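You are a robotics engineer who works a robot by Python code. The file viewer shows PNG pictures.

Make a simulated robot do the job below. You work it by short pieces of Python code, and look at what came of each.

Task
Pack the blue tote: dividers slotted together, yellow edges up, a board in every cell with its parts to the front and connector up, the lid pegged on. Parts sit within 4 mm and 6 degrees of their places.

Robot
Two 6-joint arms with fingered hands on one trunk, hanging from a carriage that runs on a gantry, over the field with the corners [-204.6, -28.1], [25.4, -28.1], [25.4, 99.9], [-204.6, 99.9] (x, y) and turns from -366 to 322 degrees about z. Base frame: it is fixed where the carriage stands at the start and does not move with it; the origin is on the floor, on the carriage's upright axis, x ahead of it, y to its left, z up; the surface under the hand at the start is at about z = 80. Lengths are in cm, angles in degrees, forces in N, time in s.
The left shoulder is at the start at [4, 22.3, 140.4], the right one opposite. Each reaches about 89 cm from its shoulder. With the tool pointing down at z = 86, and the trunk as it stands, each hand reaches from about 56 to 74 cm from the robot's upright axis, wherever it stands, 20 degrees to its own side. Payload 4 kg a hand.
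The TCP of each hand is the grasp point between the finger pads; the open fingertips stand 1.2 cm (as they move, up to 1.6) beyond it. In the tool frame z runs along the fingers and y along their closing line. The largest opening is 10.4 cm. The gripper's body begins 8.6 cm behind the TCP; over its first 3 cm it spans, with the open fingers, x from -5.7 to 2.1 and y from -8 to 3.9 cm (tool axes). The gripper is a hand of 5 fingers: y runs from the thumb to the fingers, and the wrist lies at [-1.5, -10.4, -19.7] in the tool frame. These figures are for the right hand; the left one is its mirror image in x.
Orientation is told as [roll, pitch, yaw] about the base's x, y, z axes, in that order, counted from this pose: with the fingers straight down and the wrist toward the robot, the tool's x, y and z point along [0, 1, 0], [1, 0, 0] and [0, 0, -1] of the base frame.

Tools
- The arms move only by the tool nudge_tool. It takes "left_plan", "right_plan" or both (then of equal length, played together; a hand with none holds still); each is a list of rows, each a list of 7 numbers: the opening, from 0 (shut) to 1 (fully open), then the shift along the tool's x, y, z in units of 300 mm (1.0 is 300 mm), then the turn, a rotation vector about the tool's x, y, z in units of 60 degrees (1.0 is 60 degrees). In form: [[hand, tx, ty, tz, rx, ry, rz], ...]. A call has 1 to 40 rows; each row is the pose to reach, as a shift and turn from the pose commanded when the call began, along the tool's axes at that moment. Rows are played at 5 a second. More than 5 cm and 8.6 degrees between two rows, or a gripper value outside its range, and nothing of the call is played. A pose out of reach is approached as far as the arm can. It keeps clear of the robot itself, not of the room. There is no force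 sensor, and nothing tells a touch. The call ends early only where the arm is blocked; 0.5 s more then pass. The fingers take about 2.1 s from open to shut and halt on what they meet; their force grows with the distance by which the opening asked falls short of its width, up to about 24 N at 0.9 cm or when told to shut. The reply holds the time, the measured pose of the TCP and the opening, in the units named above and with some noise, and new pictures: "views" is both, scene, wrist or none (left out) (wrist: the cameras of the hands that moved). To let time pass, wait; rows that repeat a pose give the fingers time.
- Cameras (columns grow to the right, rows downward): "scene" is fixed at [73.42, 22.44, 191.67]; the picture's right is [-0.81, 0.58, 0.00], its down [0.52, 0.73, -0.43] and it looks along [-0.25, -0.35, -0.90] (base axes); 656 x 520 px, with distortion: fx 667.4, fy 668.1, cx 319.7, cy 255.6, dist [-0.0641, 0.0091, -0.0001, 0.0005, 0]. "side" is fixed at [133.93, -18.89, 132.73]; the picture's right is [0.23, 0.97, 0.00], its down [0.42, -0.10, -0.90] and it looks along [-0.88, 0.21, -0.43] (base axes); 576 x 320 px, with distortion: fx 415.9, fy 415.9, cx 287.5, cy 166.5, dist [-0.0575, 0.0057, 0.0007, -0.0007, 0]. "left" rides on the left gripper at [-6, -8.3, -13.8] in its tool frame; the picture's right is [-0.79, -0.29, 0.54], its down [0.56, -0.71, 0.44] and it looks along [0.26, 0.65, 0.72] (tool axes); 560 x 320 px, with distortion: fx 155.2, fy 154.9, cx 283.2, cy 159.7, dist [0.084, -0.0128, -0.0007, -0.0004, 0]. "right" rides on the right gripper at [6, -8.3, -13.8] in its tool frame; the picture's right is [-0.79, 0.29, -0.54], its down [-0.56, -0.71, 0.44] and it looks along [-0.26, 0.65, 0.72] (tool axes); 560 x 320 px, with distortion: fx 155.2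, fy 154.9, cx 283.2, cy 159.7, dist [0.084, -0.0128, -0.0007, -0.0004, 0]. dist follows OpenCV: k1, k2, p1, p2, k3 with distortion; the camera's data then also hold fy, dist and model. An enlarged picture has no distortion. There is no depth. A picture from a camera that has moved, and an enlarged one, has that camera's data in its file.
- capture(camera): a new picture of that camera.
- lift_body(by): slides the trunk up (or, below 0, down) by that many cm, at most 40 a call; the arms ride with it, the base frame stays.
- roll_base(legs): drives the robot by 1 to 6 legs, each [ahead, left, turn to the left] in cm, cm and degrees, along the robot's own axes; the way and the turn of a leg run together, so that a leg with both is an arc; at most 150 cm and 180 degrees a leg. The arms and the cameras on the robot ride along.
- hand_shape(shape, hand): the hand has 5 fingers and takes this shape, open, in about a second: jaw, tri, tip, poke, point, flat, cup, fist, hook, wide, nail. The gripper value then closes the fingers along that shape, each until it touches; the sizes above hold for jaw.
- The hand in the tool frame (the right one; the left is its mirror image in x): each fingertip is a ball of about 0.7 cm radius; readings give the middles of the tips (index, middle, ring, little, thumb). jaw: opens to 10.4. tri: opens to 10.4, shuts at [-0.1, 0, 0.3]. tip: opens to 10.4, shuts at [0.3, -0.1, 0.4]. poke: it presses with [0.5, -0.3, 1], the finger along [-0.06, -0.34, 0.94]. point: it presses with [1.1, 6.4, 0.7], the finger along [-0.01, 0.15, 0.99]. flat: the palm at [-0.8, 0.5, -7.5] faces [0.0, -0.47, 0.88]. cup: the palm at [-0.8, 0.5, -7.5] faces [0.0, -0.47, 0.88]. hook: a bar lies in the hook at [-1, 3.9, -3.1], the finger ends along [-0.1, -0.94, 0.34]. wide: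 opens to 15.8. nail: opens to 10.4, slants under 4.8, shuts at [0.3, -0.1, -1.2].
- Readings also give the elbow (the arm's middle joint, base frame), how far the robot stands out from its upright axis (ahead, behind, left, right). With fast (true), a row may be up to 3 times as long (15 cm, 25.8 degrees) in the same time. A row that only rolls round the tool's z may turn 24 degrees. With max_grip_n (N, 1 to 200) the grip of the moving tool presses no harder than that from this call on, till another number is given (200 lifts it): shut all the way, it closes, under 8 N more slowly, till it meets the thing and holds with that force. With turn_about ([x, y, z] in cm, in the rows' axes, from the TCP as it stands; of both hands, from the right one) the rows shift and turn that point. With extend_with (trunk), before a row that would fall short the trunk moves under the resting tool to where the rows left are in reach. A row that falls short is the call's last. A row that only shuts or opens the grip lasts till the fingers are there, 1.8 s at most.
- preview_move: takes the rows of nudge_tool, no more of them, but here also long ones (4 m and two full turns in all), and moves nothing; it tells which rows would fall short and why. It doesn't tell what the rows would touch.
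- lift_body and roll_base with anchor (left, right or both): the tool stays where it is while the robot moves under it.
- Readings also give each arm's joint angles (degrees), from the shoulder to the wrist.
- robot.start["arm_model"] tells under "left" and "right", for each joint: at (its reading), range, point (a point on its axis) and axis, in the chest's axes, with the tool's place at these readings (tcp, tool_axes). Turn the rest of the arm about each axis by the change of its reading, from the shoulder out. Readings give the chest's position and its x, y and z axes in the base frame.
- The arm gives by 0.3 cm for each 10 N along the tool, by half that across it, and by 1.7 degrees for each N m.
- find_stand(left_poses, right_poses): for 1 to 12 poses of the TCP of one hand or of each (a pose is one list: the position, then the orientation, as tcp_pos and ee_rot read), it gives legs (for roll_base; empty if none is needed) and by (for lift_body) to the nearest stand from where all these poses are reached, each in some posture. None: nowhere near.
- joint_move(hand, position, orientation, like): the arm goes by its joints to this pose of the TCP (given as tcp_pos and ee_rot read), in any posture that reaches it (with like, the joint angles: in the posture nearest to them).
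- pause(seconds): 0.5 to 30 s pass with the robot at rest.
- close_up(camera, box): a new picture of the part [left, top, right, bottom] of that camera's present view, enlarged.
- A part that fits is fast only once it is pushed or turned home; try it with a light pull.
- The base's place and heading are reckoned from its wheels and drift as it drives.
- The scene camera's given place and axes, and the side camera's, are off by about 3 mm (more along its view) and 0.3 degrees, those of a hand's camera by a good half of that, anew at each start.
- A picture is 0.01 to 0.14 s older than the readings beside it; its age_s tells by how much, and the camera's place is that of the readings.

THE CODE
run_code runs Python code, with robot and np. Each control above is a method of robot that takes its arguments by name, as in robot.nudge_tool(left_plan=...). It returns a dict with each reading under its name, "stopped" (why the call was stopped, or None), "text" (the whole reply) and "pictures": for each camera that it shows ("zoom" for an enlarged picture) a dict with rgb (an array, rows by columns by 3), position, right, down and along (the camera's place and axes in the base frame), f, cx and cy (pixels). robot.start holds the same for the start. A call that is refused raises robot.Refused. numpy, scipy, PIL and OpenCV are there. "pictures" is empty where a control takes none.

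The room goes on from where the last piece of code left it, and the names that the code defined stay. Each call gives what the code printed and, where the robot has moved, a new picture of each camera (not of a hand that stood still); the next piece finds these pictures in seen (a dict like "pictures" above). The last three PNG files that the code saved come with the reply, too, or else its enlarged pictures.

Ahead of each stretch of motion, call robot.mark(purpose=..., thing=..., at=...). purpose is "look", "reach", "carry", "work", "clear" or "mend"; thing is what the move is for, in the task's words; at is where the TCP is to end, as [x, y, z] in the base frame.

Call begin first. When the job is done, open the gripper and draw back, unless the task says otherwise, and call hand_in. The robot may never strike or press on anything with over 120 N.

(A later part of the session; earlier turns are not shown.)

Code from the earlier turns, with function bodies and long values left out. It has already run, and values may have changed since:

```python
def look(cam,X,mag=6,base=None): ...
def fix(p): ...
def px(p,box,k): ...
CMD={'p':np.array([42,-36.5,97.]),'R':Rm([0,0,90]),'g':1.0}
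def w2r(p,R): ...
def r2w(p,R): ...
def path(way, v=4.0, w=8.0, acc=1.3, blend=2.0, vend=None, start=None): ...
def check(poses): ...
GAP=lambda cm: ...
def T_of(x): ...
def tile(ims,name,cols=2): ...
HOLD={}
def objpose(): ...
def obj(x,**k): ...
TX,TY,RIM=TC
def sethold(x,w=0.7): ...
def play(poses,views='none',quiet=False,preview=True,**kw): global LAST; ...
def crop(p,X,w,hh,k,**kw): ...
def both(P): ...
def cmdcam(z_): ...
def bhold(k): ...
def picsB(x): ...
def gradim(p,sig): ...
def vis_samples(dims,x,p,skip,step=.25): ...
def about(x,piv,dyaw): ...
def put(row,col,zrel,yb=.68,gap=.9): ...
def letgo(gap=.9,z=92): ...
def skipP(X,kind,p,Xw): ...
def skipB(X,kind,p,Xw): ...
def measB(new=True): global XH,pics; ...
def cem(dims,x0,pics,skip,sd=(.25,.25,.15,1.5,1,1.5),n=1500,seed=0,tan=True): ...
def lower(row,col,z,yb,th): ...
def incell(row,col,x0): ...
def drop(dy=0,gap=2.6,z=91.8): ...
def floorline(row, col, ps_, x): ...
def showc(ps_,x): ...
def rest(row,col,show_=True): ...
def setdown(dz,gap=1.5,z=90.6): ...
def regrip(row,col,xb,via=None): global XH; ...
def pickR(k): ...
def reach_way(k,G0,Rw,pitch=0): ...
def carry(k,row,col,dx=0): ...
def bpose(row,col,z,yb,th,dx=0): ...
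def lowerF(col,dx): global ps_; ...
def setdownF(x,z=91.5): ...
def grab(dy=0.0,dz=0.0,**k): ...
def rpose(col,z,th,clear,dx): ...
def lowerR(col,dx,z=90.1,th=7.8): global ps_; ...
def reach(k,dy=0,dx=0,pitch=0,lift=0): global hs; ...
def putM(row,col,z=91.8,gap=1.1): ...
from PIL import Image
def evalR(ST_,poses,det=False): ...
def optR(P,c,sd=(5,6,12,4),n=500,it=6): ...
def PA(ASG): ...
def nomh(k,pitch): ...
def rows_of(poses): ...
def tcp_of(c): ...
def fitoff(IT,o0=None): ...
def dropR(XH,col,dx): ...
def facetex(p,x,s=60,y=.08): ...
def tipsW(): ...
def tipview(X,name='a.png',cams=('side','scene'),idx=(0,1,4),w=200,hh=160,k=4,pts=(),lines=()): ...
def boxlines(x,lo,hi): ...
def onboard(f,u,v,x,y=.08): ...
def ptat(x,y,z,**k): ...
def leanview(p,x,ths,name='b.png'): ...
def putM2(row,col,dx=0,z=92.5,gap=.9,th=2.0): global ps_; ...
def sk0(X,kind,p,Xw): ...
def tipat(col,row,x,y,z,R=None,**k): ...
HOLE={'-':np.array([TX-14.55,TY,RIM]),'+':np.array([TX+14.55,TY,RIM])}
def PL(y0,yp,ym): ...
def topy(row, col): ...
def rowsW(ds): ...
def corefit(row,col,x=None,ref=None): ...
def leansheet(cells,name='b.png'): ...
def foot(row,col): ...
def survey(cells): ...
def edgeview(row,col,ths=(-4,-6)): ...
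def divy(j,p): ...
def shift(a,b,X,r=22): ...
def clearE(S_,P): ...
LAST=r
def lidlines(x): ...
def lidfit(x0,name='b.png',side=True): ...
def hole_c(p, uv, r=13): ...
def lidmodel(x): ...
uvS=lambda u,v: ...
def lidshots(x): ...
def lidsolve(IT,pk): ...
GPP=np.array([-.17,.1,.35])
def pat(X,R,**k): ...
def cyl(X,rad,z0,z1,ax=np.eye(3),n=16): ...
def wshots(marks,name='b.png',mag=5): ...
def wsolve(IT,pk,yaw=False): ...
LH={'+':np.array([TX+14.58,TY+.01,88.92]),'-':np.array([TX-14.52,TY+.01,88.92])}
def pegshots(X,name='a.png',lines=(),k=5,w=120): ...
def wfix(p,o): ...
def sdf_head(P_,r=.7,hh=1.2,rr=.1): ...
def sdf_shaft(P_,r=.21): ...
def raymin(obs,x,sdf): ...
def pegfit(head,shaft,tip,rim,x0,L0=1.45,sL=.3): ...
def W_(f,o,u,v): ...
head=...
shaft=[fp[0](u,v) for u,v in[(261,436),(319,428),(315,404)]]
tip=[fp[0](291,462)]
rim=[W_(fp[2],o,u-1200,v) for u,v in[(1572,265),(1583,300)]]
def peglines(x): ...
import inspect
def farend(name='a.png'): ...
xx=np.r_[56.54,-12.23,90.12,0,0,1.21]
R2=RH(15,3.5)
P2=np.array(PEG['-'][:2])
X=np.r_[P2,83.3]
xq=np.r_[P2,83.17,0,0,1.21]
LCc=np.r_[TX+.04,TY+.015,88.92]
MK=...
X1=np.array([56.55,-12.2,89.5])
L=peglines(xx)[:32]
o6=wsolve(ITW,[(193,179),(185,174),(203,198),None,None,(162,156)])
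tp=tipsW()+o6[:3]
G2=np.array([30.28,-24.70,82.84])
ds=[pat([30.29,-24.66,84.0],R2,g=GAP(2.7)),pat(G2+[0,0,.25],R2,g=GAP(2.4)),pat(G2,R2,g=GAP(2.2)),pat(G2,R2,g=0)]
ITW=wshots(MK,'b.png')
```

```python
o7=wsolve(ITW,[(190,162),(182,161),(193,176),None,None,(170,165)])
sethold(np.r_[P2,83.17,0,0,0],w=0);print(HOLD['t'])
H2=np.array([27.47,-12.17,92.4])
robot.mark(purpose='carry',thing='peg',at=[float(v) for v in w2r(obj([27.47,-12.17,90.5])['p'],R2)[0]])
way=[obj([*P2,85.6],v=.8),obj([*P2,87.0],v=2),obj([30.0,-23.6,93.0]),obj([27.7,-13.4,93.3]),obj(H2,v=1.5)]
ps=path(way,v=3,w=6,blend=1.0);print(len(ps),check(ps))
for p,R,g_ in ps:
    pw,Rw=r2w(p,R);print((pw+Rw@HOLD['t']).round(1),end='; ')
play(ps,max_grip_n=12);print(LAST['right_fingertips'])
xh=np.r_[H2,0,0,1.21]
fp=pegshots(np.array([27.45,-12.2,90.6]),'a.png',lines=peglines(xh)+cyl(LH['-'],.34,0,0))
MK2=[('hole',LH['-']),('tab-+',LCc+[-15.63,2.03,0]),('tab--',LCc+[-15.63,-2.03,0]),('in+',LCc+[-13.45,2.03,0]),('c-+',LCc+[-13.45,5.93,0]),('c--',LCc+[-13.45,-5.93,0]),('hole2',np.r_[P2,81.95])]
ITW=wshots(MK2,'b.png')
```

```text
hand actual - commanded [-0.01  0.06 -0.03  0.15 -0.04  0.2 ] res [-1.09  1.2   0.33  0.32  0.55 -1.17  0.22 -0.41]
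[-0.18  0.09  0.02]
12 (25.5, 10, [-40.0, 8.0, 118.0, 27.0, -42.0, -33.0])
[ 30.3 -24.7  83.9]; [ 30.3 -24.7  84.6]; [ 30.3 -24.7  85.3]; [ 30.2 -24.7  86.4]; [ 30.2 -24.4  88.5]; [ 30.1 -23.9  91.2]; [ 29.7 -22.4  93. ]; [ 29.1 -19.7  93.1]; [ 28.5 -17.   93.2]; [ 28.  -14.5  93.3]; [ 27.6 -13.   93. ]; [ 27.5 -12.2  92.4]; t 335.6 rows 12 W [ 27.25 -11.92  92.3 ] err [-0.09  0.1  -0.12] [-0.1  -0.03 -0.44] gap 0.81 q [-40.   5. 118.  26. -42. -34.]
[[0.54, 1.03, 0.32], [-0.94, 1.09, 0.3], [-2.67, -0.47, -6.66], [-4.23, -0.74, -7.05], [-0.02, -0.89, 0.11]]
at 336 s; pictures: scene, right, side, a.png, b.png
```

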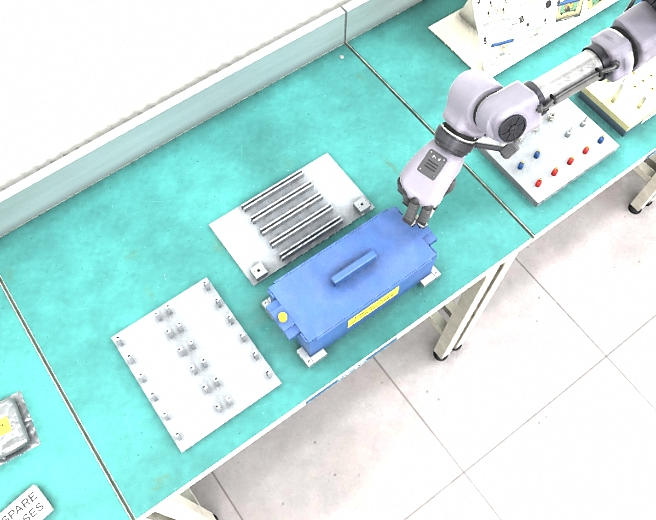

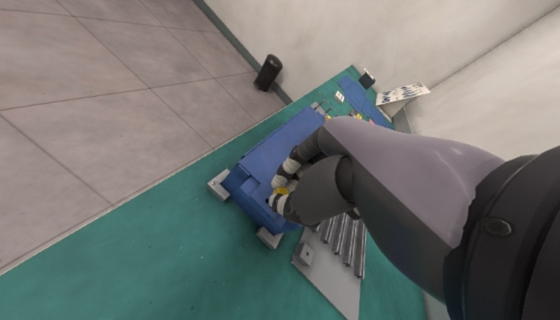

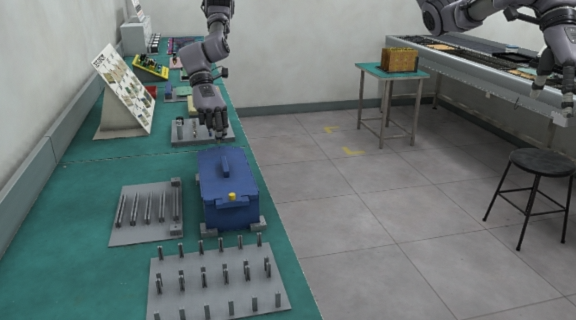

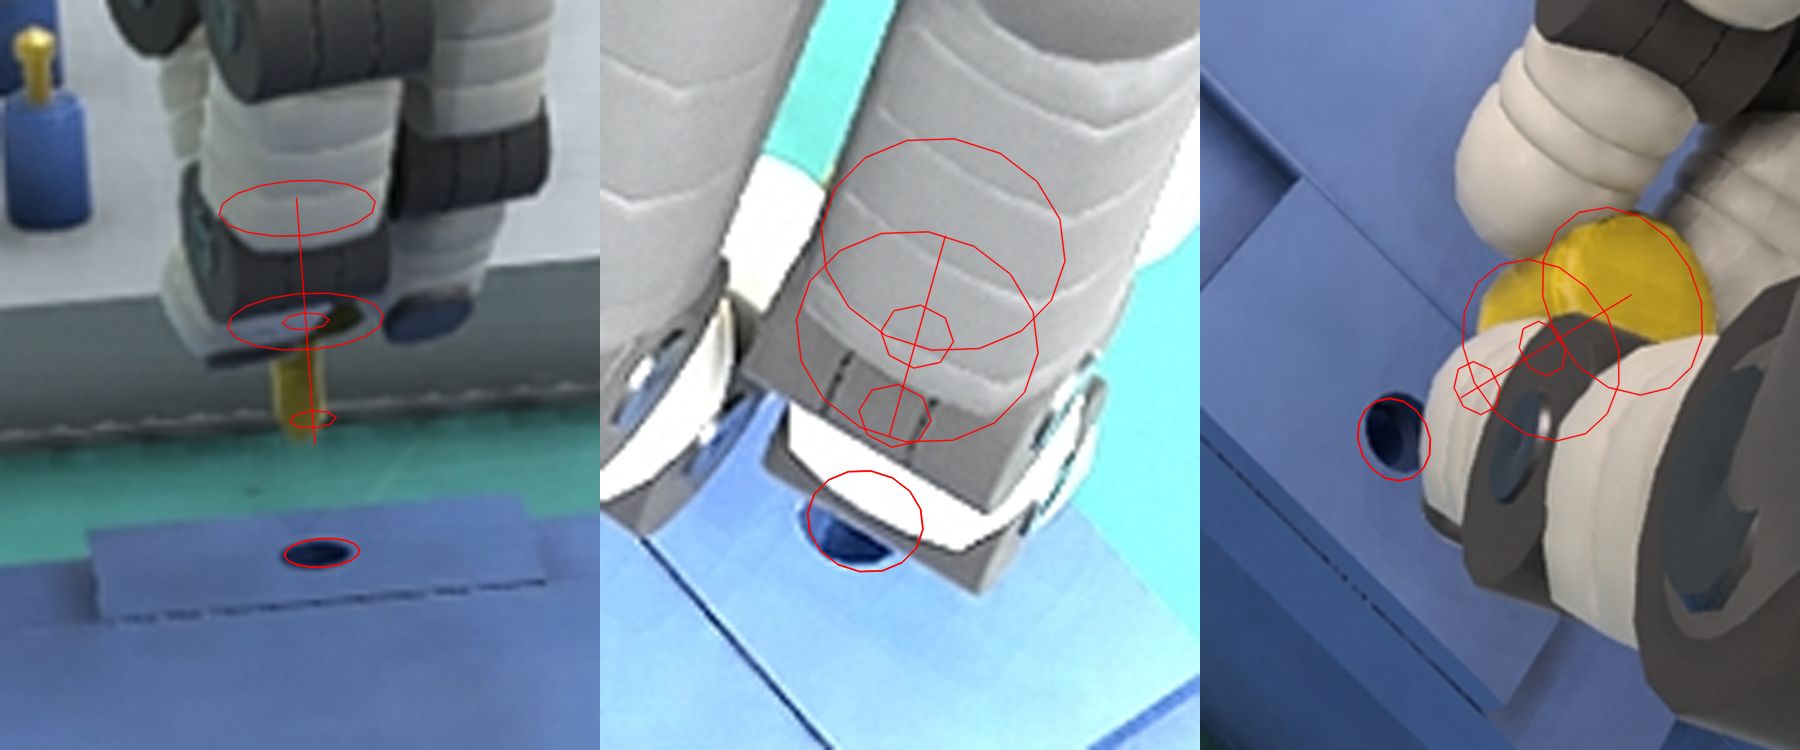

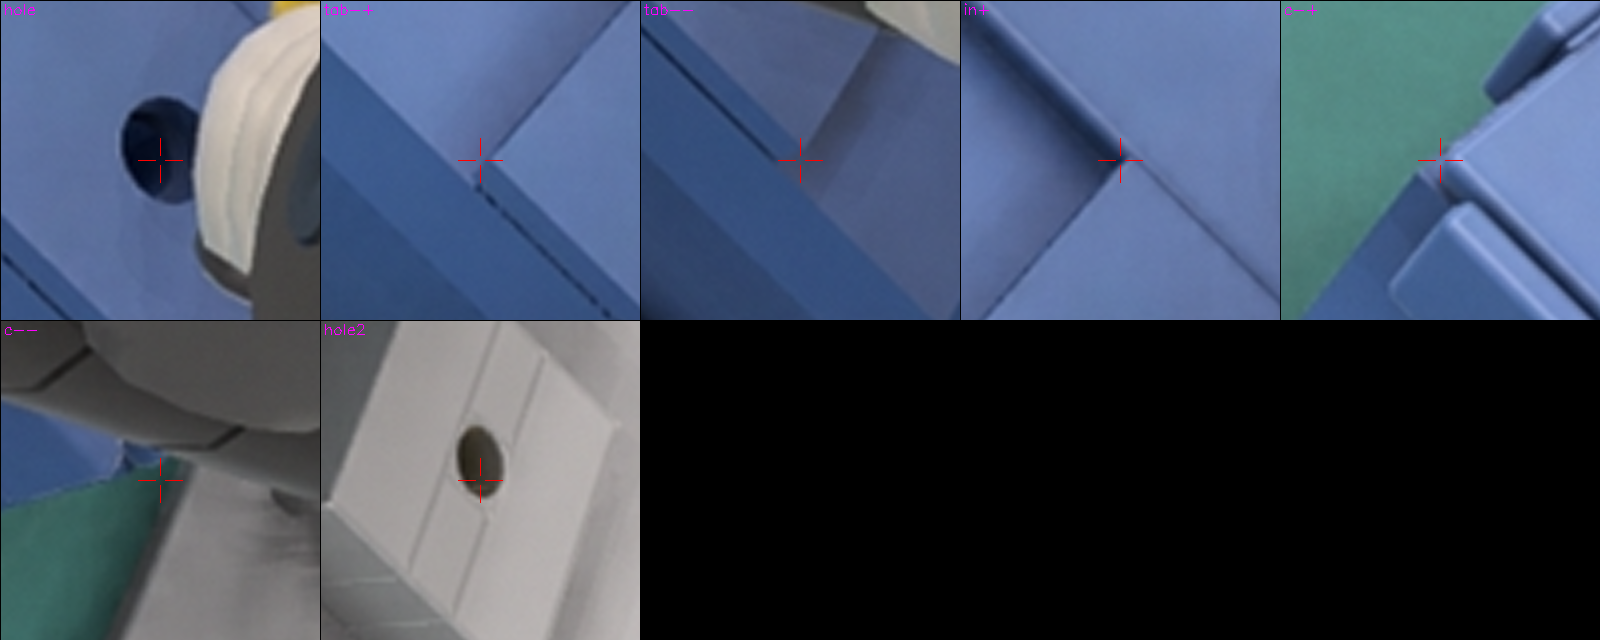

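```python
o8=wsolve(ITW,[(166,150),(161,160),(163,148),(164,160),None,None,(160,142)])
pS=fix(look('side',[27.45,-12.2,90],6));pW=wfix(cmdcam(look('right',[27.45,-12.2,91.6],6)),o8)
iS,fS=crop(pS,[27.45,-12.2,89.9],70,70,12,lines=cyl(LH['-'],.34,0,0));iW,fW=crop(pW,[27.45,-12.2,91.6],168,168,5)
tile([iS,iW],'a.png',2);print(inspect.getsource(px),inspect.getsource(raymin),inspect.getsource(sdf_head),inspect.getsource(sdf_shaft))
print([len(v) for v in (head,shaft,tip,rim)])
```

```text
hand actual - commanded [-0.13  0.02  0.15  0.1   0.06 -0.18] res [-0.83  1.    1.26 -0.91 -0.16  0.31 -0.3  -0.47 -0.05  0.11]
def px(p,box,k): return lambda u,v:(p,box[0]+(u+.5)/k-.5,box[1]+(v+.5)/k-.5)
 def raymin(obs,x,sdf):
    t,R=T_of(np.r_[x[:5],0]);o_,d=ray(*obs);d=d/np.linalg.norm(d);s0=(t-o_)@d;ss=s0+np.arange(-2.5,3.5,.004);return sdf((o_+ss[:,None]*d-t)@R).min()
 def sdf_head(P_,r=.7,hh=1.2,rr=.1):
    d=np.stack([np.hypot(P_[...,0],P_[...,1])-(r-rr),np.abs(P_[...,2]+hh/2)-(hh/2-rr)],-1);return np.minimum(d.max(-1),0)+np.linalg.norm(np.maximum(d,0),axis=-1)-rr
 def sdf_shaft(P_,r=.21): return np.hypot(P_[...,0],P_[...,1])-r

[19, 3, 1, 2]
at 336 s; pictures: a.png
```

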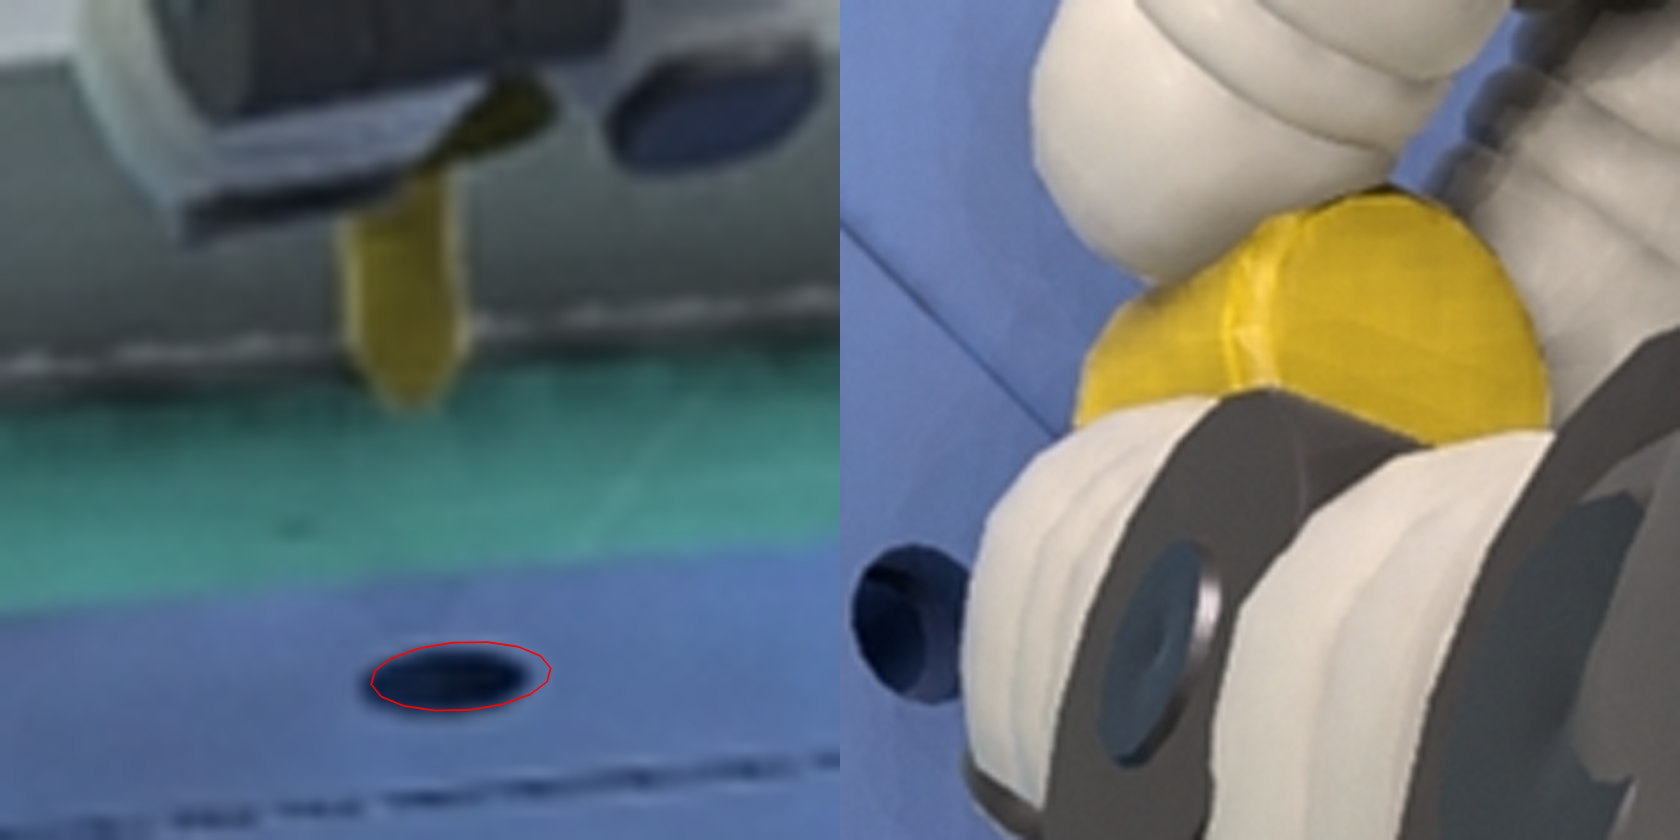

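```python
S=lambda u,v:fS(u+15,v-5);Wc=lambda u,v:fW(u-840,v)
head=[Wc(*q) for q in [(1076,420),(1087,365),(1121,307),(1390,186),(1440,202),(1490,250),(1525,315),(1545,375),(1550,420)]]+[S(*q) for q in [(557,105),(532,140),(490,157)]]
shaft=[S(*q) for q in [(345,240),(349,330),(460,200),(465,320)]];tip=[S(410,412)];rim=[Wc(*q) for q in [(1252,300),(1253,360),(1283,232)]]
xp2=pegfit(head,shaft,tip,rim,np.r_[27.35,-12.15,92.55,0,0],L0=1.21,sL=.03)
L=peglines(xp2)
tile([crop(pS,[27.45,-12.2,89.9],70,70,12,lines=L)[0],crop(pW,[27.45,-12.2,91.6],168,168,5,lines=L+cyl(LH['-'],.34,0,0)+cyl(HOLE['-'],.26,0,0))[0]],'a.png',2)
```

```text
top [ 27.48 -12.26  92.45] tilt [1.25 1.14] L 1.23 sd [0.01 0.01 0.01 0.39 1.2  0.02] 
tip [ 27.44 -12.21  90.03] res [ 0.5 -0.1  0.3 -0.2  1.1  0.2 -1.  -0.3  0.5 -1.5  0.7  0.1 -0.5  0.7  2.   0.4 -0.   1.5  0.3 -0.3  0.2 -1.3]
at 336 s; pictures: a.png
```

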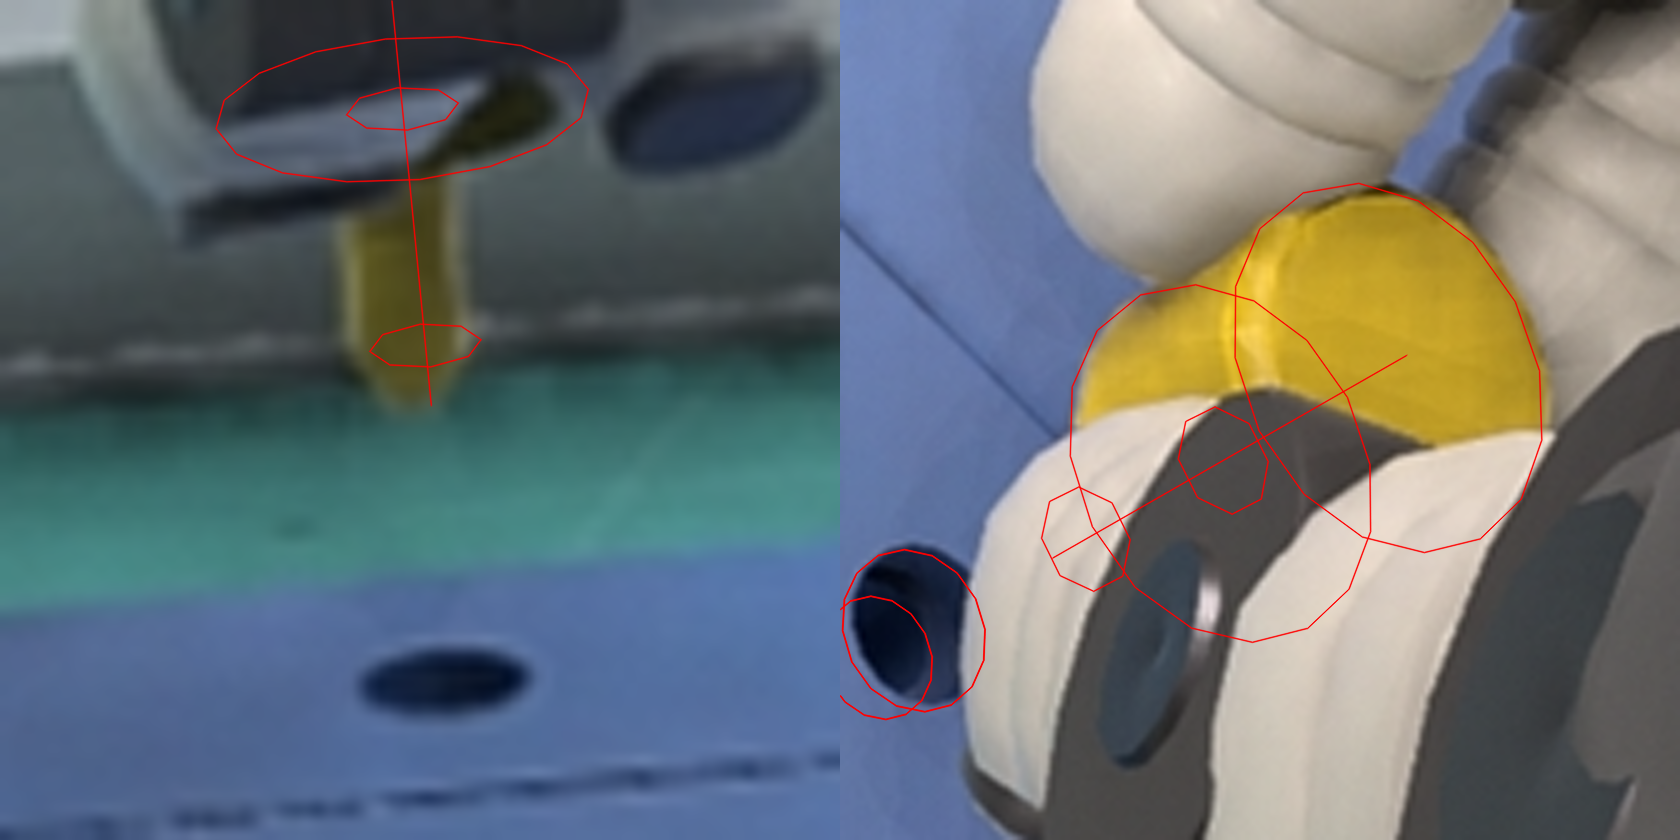

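```python
t_,R_=T_of(np.r_[0,0,0,.6,.9,0]);top=np.array([27.44,-12.215,90.03])+R_@[0,0,2.42];sethold(np.r_[top,.6,.9,0],w=0);print(top)
robot.mark(purpose='work',thing='peg',at=[float(v) for v in w2r(obj([27.44,-12.185,90.4])['p'],CMD['R'])[0]])
play(rowsW([obj([27.44,-12.19,91.9]),obj([27.44,-12.185,91.4])]),max_grip_n=12)
pS=fix(look('side',[27.45,-12.2,90],6));xn=np.r_[objpose()[:5],1.21]
Image.fromarray(crop(pS,[27.45,-12.2,89.4],70,70,12,lines=peglines(xn)+cyl(LH['-'],.34,0,0))[0]).save('a.png')
ITW=wshots([MK2[i] for i in(1,2,3,6)],'b.png')
```

```text
[ 27.48 -12.24  92.45]
t 336.3 rows 2 W [ 27.36 -12.22  91.19] err [ 0.06 -0.26 -0.17] [-0.09 -0.01 -0.3 ] gap 0.81 q [-39.   5. 115.  27. -39. -36.]
at 336 s; pictures: scene, right, side, a.png, b.png
```

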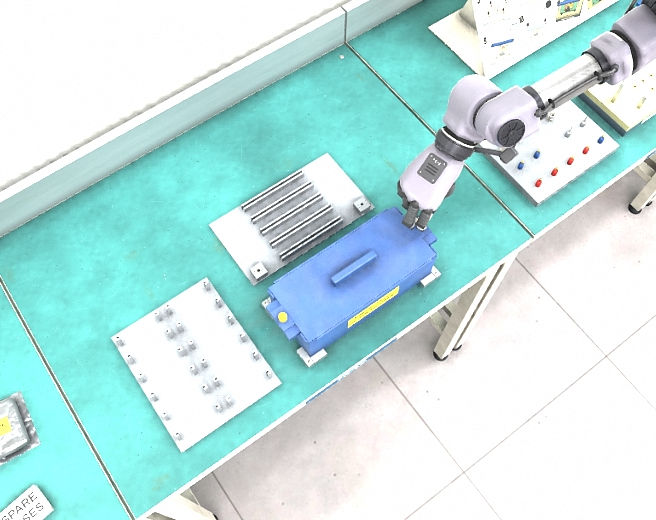

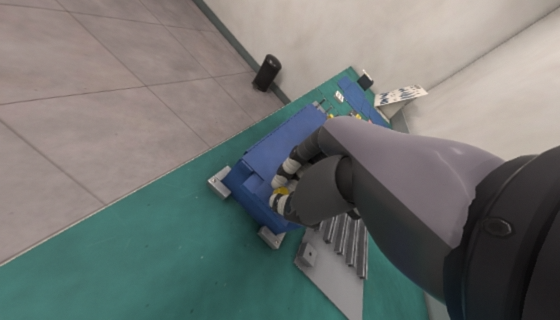

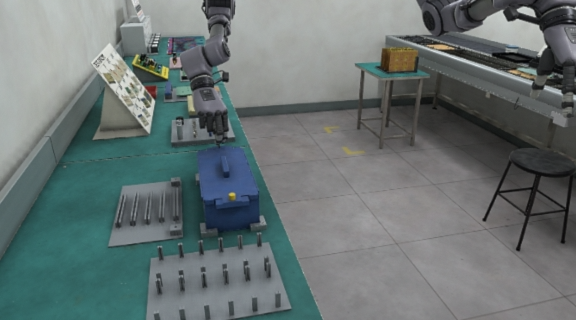

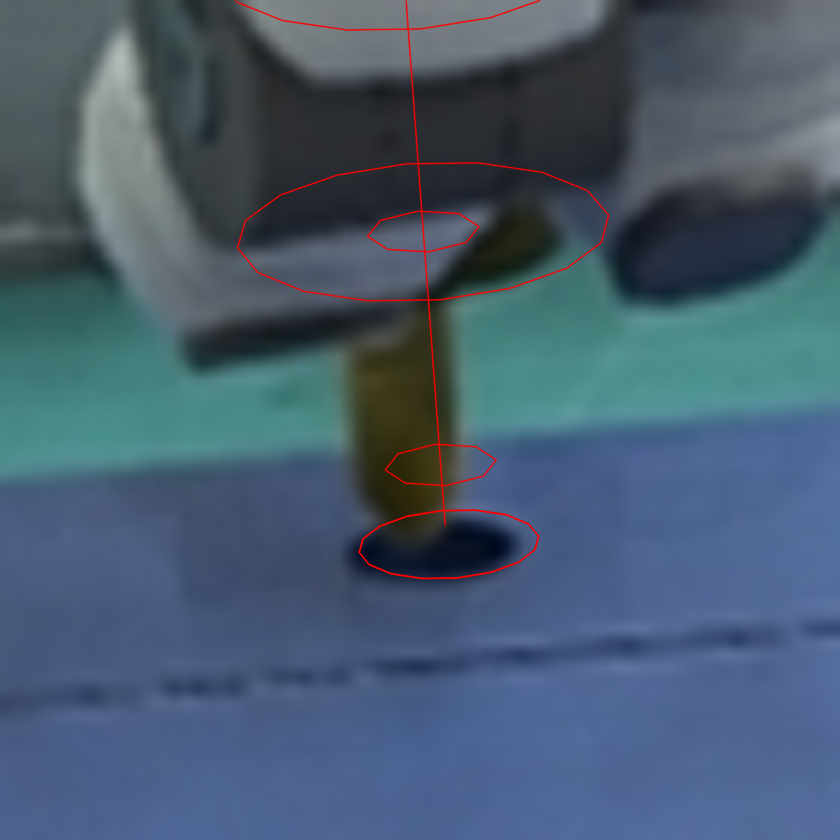

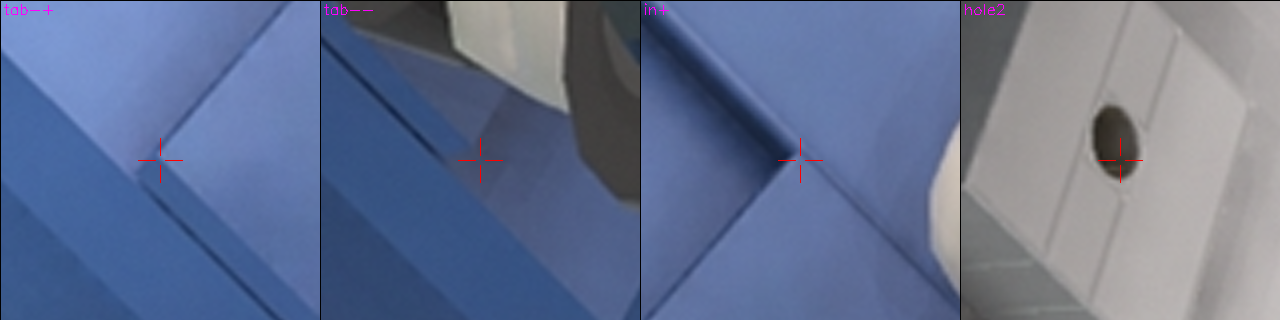

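```python
o9=wsolve(ITW,[(155,153),(151,143),(156,153),(157,141)]);print('shift',o9-o8)
```

```text
hand actual - commanded [-0.12 -0.04  0.15  0.16  0.11 -0.08] res [ 0.3  -0.51  0.34  0.34 -0.4   0.12 -0.41  0.1 ]
shift [ 0.01 -0.06  0.    0.06  0.05  0.1 ]
at 336 s; pictures: none, as the robot has not moved
```

```python
xy=[27.44,-12.115]
play(rowsW([obj([*xy,91.2]),obj([*xy,90.9]),obj([*xy,90.6]),obj([*xy,90.3])]),max_grip_n=12);print(LAST['right_fingertips'])
xn=np.r_[27.44,-12.24,90.12,0,0,1.21]
pegshots(np.array([27.45,-12.2,89.5]),'a.png',lines=peglines(xn)[:32])
ITW=wshots([MK2[i] for i in(1,2,3,6)],'b.png')
```

```text
t 337.4 rows 4 W [ 27.22 -11.97  90.3 ] err [-0.08 -0.08  0.04] [-0.02  0.11 -0.39] gap 0.83 q [-39.   5. 114.  28. -38. -37.]
[[0.54, 1.03, 0.32], [-0.94, 1.09, 0.3], [-2.67, -0.47, -6.66], [-4.23, -0.74, -7.05], [-0.02, -0.89, 0.11]]
at 337 s; pictures: scene, right, side, a.png, b.png
```

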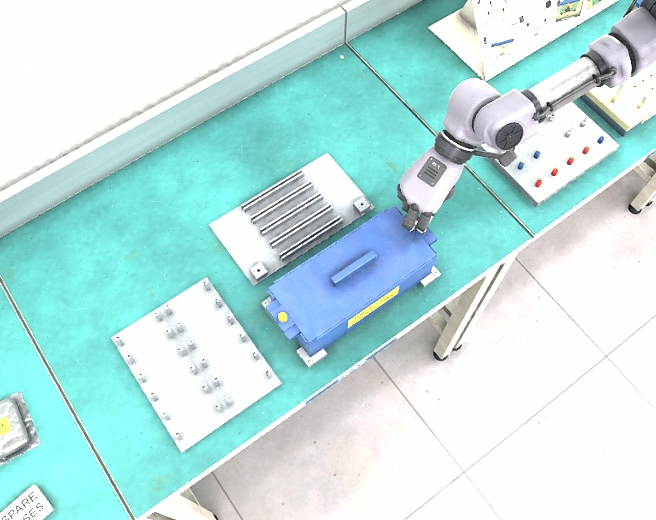

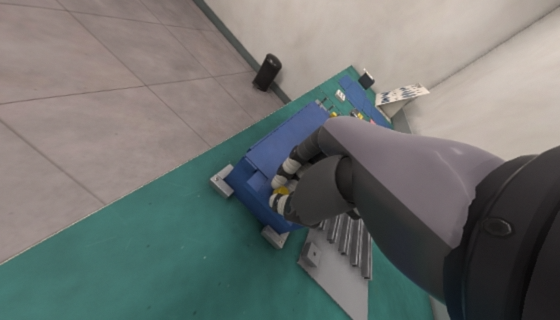

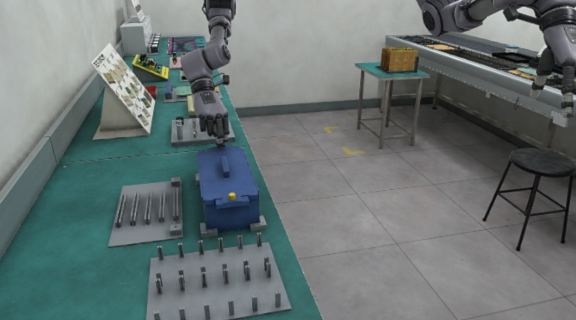

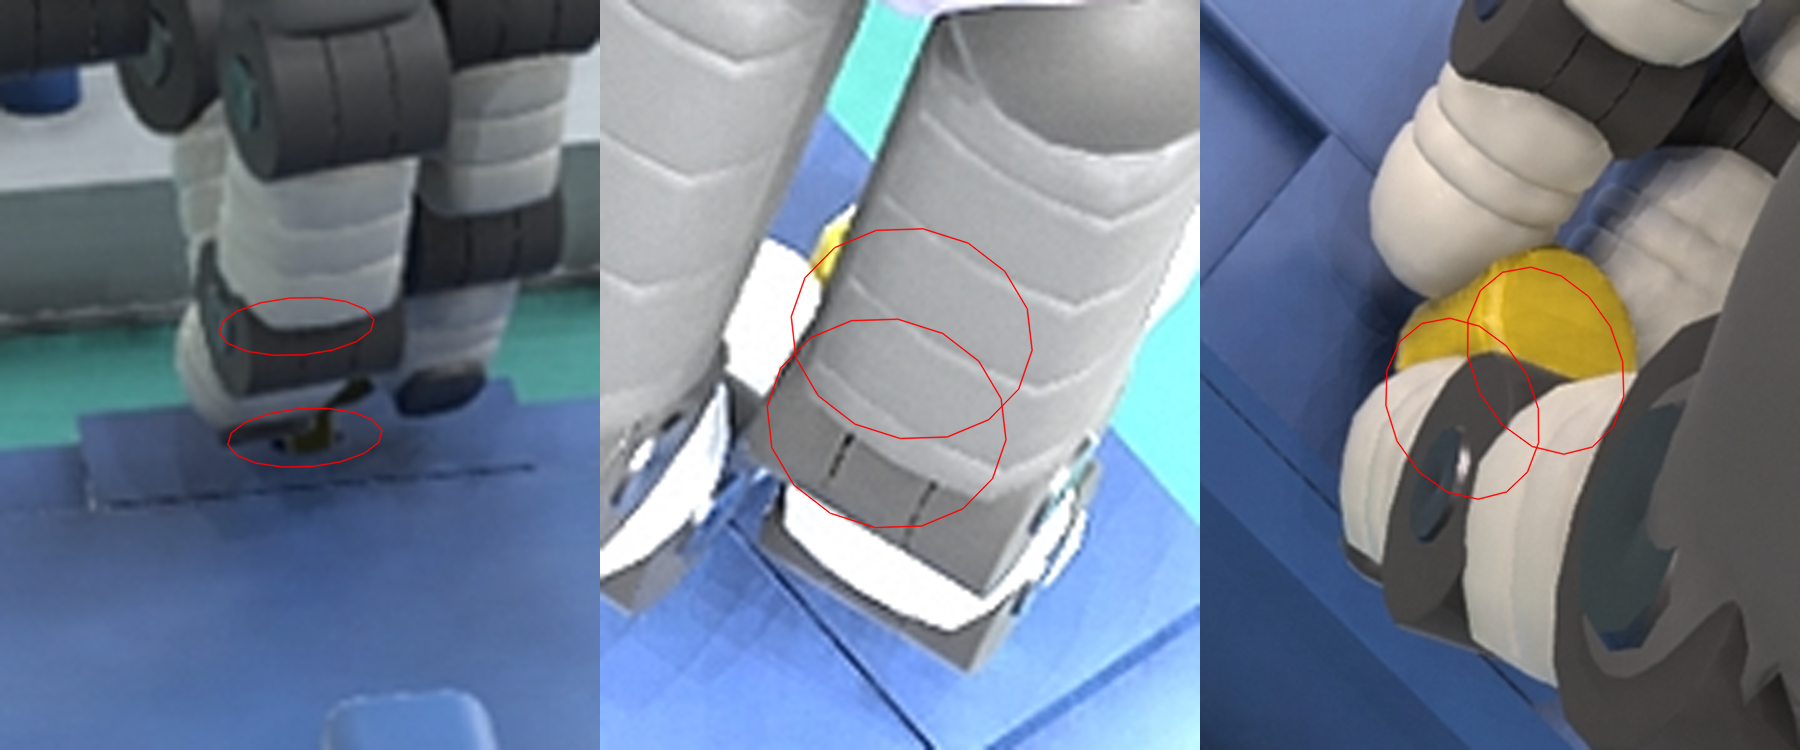

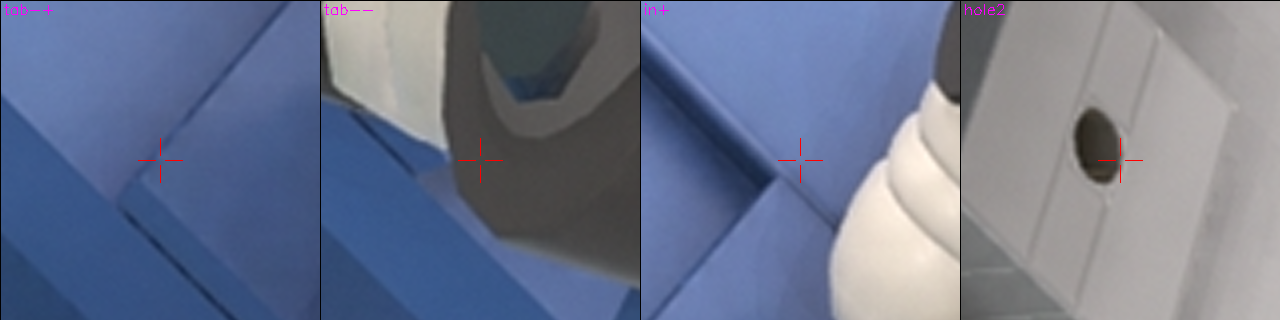

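```python
o10=wsolve(ITW,[(141,176),(136,162),(137,174),(138,146)]);print('shift',o10-o8)
g=GAP(2.4);q2=[27.51,-11.49]
robot.mark(purpose='reach',thing='peg',at=[float(v) for v in w2r(pat([*q2,91.9],R2)['p'],R2)[0]])
ds=[obj([*xy,90.42],g=g),obj([*xy,90.5],g=g),obj([*xy,91.0],g=g),obj([*xy,91.8],g=g),pat([27.50,-11.95,92.1],R2,g=g),pat([27.51,-11.7,92.15],R2,g=GAP(1.2)),pat([27.51,-11.55,92.05],R2,g=0),pat([*q2,91.9],R2,g=0)]
print([ (d['p']+d['R']@GPP).round(2) for d in ds])
play(rowsW(ds),max_grip_n=20);print(LAST['right_fingertips'])
pegshots(np.array([27.45,-12.2,90.2]),'a.png',lines=peglines(xn)[:32])
```

```text
hand actual - commanded [-0.09  0.01  0.34  0.07  0.05 -0.22] res [ 0.03 -0.53 -0.4   0.14  0.46  0.28 -0.08  0.2 ]
shift [ 0.05 -0.01  0.19 -0.03 -0.02 -0.04]
[array([ 27.47, -12.03,  90.04]), array([ 27.47, -12.03,  90.12]), array([ 27.47, -12.03,  90.62]), array([ 27.47, -12.03,  91.42]), array([ 27.5 , -11.95,  92.1 ]), array([ 27.51, -11.7 ,  92.15]), array([ 27.51, -11.55,  92.05]), array([ 27.51, -11.49,  91.9 ])]
t 339.4 rows 8 W [ 27.24 -11.47  92.18] err [-0.11 -0.11 -0.07] [-0.12  0.07 -0.34] gap 0.02 q [-39.   4. 117.  26. -42. -35.]
[[0.49, 0.79, 0.38], [-1.0, 0.7, 0.35], [-2.63, -0.73, -5.51], [-4.23, -0.97, -6.2], [-0.01, -0.68, 0.28]]
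at 339 s; pictures: scene, right, side, a.png
```

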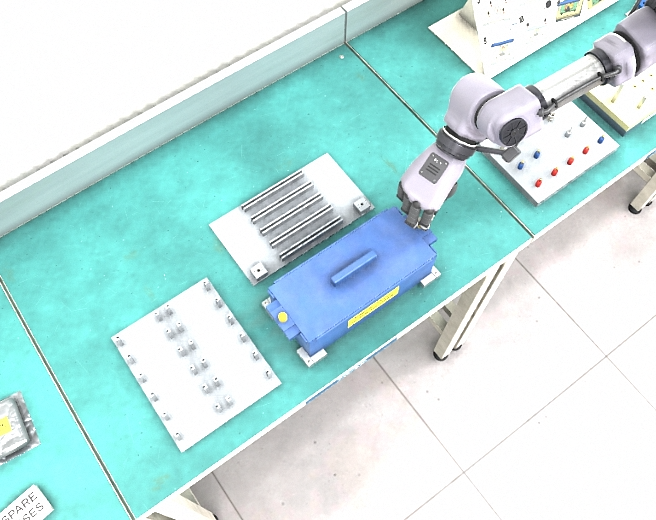

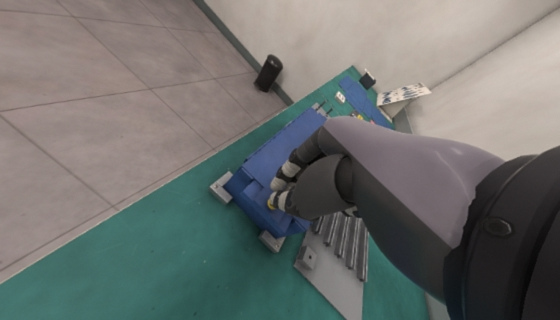

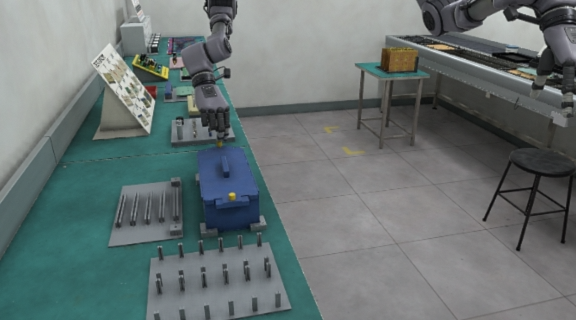

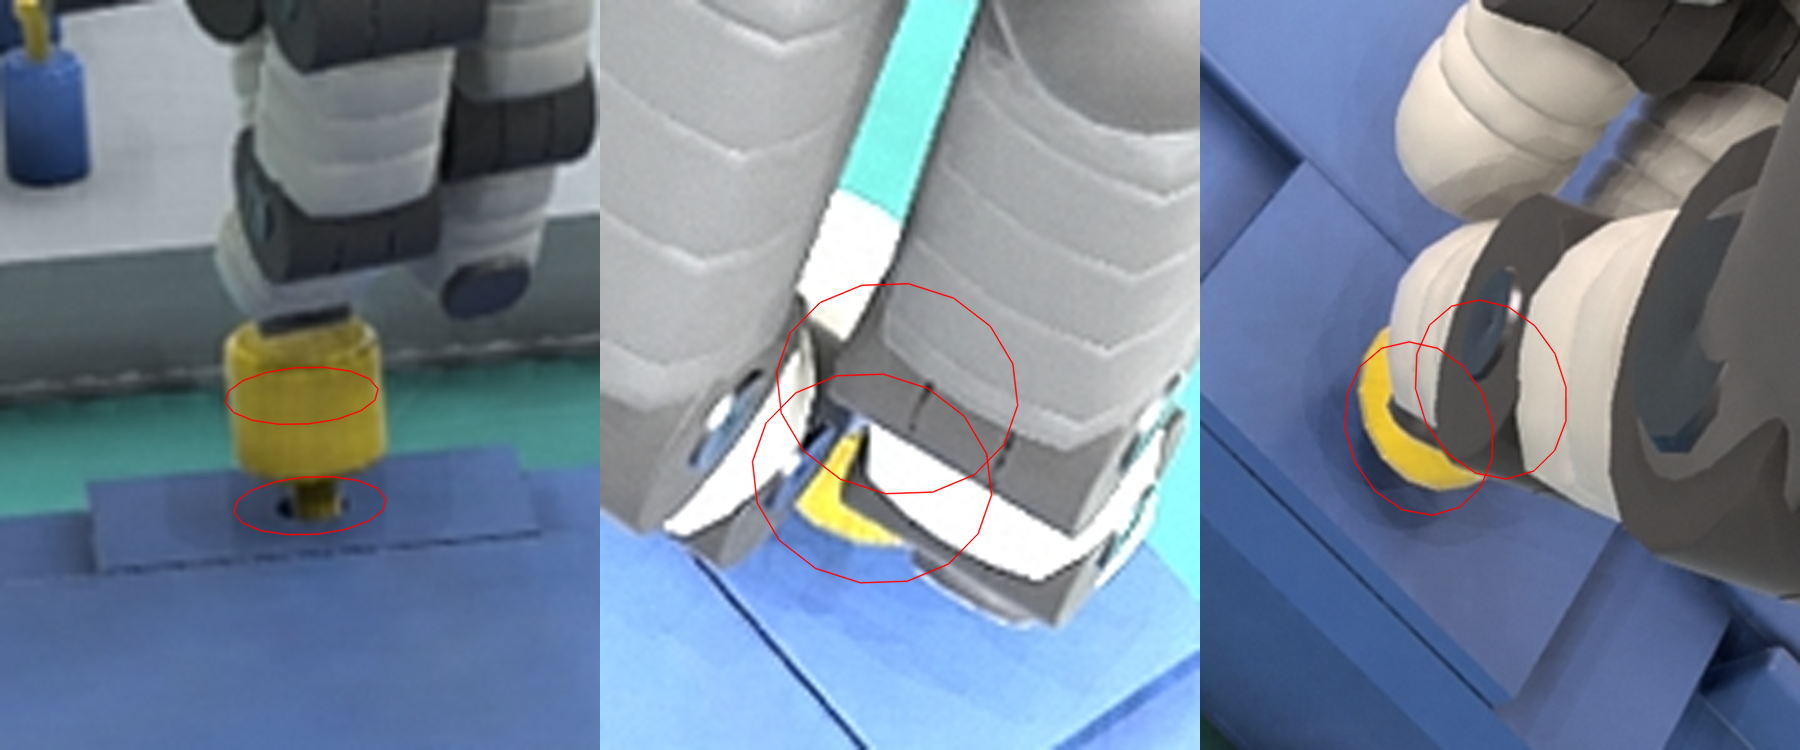

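```python
r=robot.capture(camera='side');print({k:r[k] for k in r if 'fingertips' in k or k=='time'})
ITW=wshots([MK2[i] for i in(1,2,3,6)],'b.png')
pegshots(np.array([27.45,-12.2,90.2]),'a.png')
```

```text
{}
at 339 s; pictures: b.png, a.png
```

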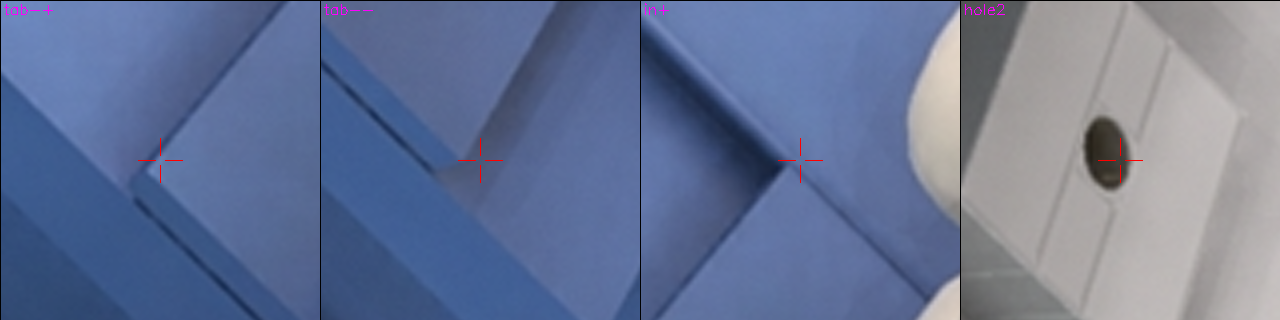

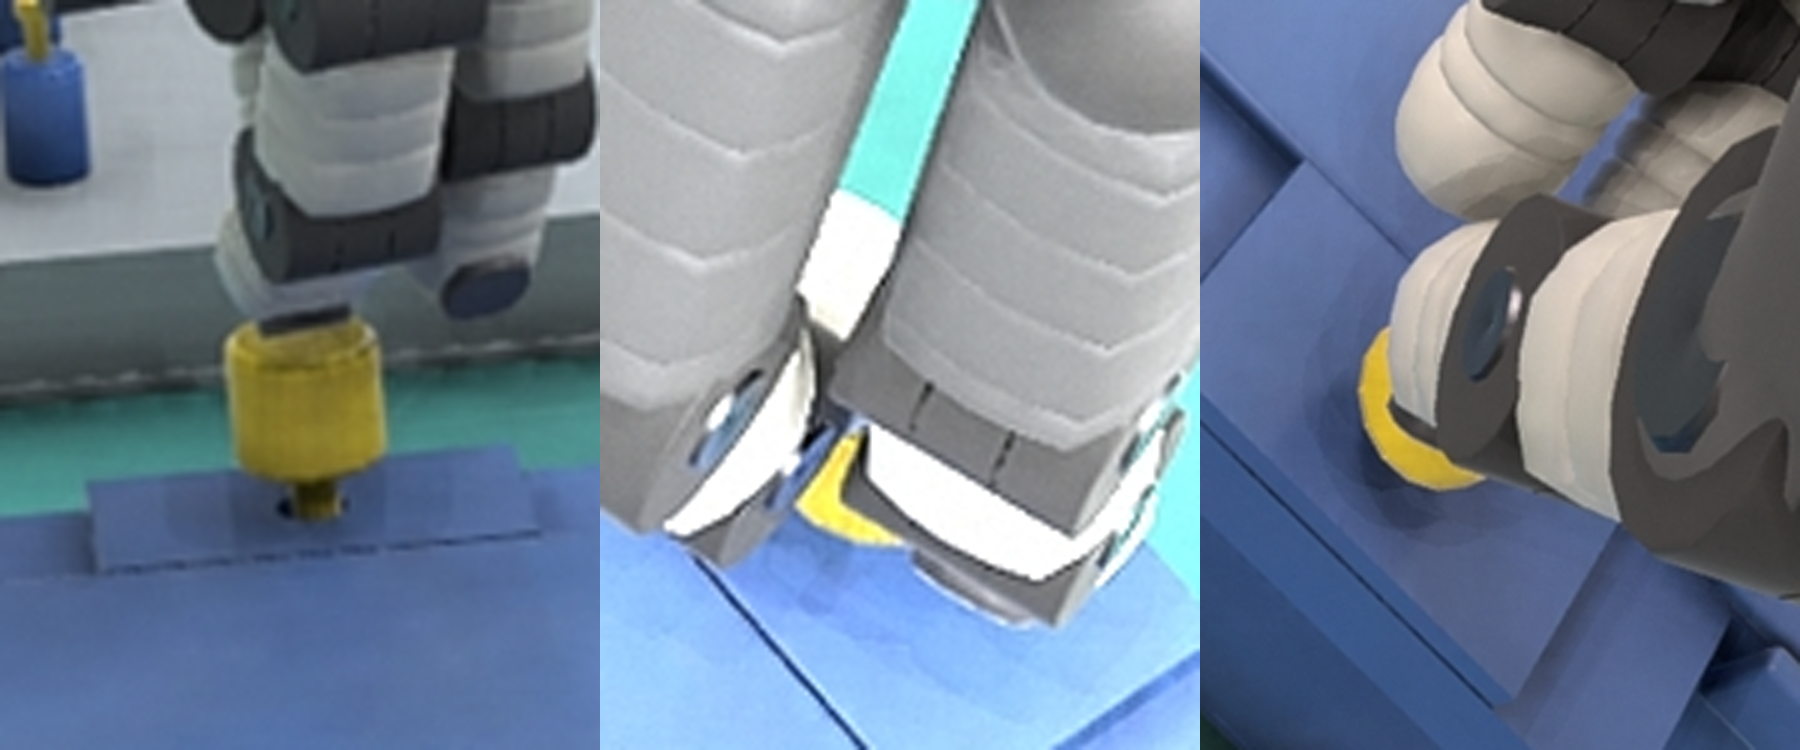

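```python
o11=wsolve(ITW,[(147,171),(143,164),(145,166),(147,153)]);print(tipsW()[[0,1,4]]+o11[:3])
mid=tipsW()[1]+o11[:3];want=np.array([27.44,-12.17])+.42*np.array([.966,.259]);q2=np.array([27.51,-11.49])+want-mid[:2];print(q2)
assert np.linalg.norm(q2-[27.3,-11.5])<.35
robot.mark(purpose='work',thing='peg',at=[float(v) for v in w2r(pat([*q2,90.1],R2)['p'],R2)[0]])
play(rowsW([pat([*q2,z],R2,g=0) for z in(91.6,91.3,91.0,90.7,90.45,90.2)]),max_grip_n=20);print(LAST['right_fingertips'])
pegshots(np.array([27.45,-12.2,89.8]),'a.png',lines=peglines(xn)[16:32])
X1=np.array([56.55,-12.2,89.5]);L=peglines(xx)[:32]
tile([crop(fix(look('side',X1,6)),X1,90,90,9,lines=L)[0],crop(fix(look('side',[27.45,-12.2,89.5],6)),[27.45,-12.2,89.5],90,90,9,lines=peglines(xn)[16:32])[0]],'c.png',2)
```

```text
hand actual - commanded [-0.   -0.    0.19  0.01  0.09 -0.15] res [-0.22 -0.62  0.19 -0.11  0.14  0.63 -0.13  0.23]
[[ 28.   -10.68  92.1 ]
 [ 28.3  -12.14  92.12]
 [ 26.71 -11.54  92.11]]
[ 27.06 -11.41]
t 341.1 rows 6 W [ 27.02 -11.42  91.02] err [ 0.13 -0.14  0.47] [-0.36 -0.2  -0.46] gap 0.02 q [-39.   4. 115.  27. -40. -37.]
[[0.61, 0.49, 0.42], [-0.91, 0.03, 0.05], [-2.71, -0.62, -6.17], [-4.15, -0.88, -6.68], [-0.03, -0.34, 0.3]]
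at 341 s; pictures: scene, right, side, a.png, c.png
```

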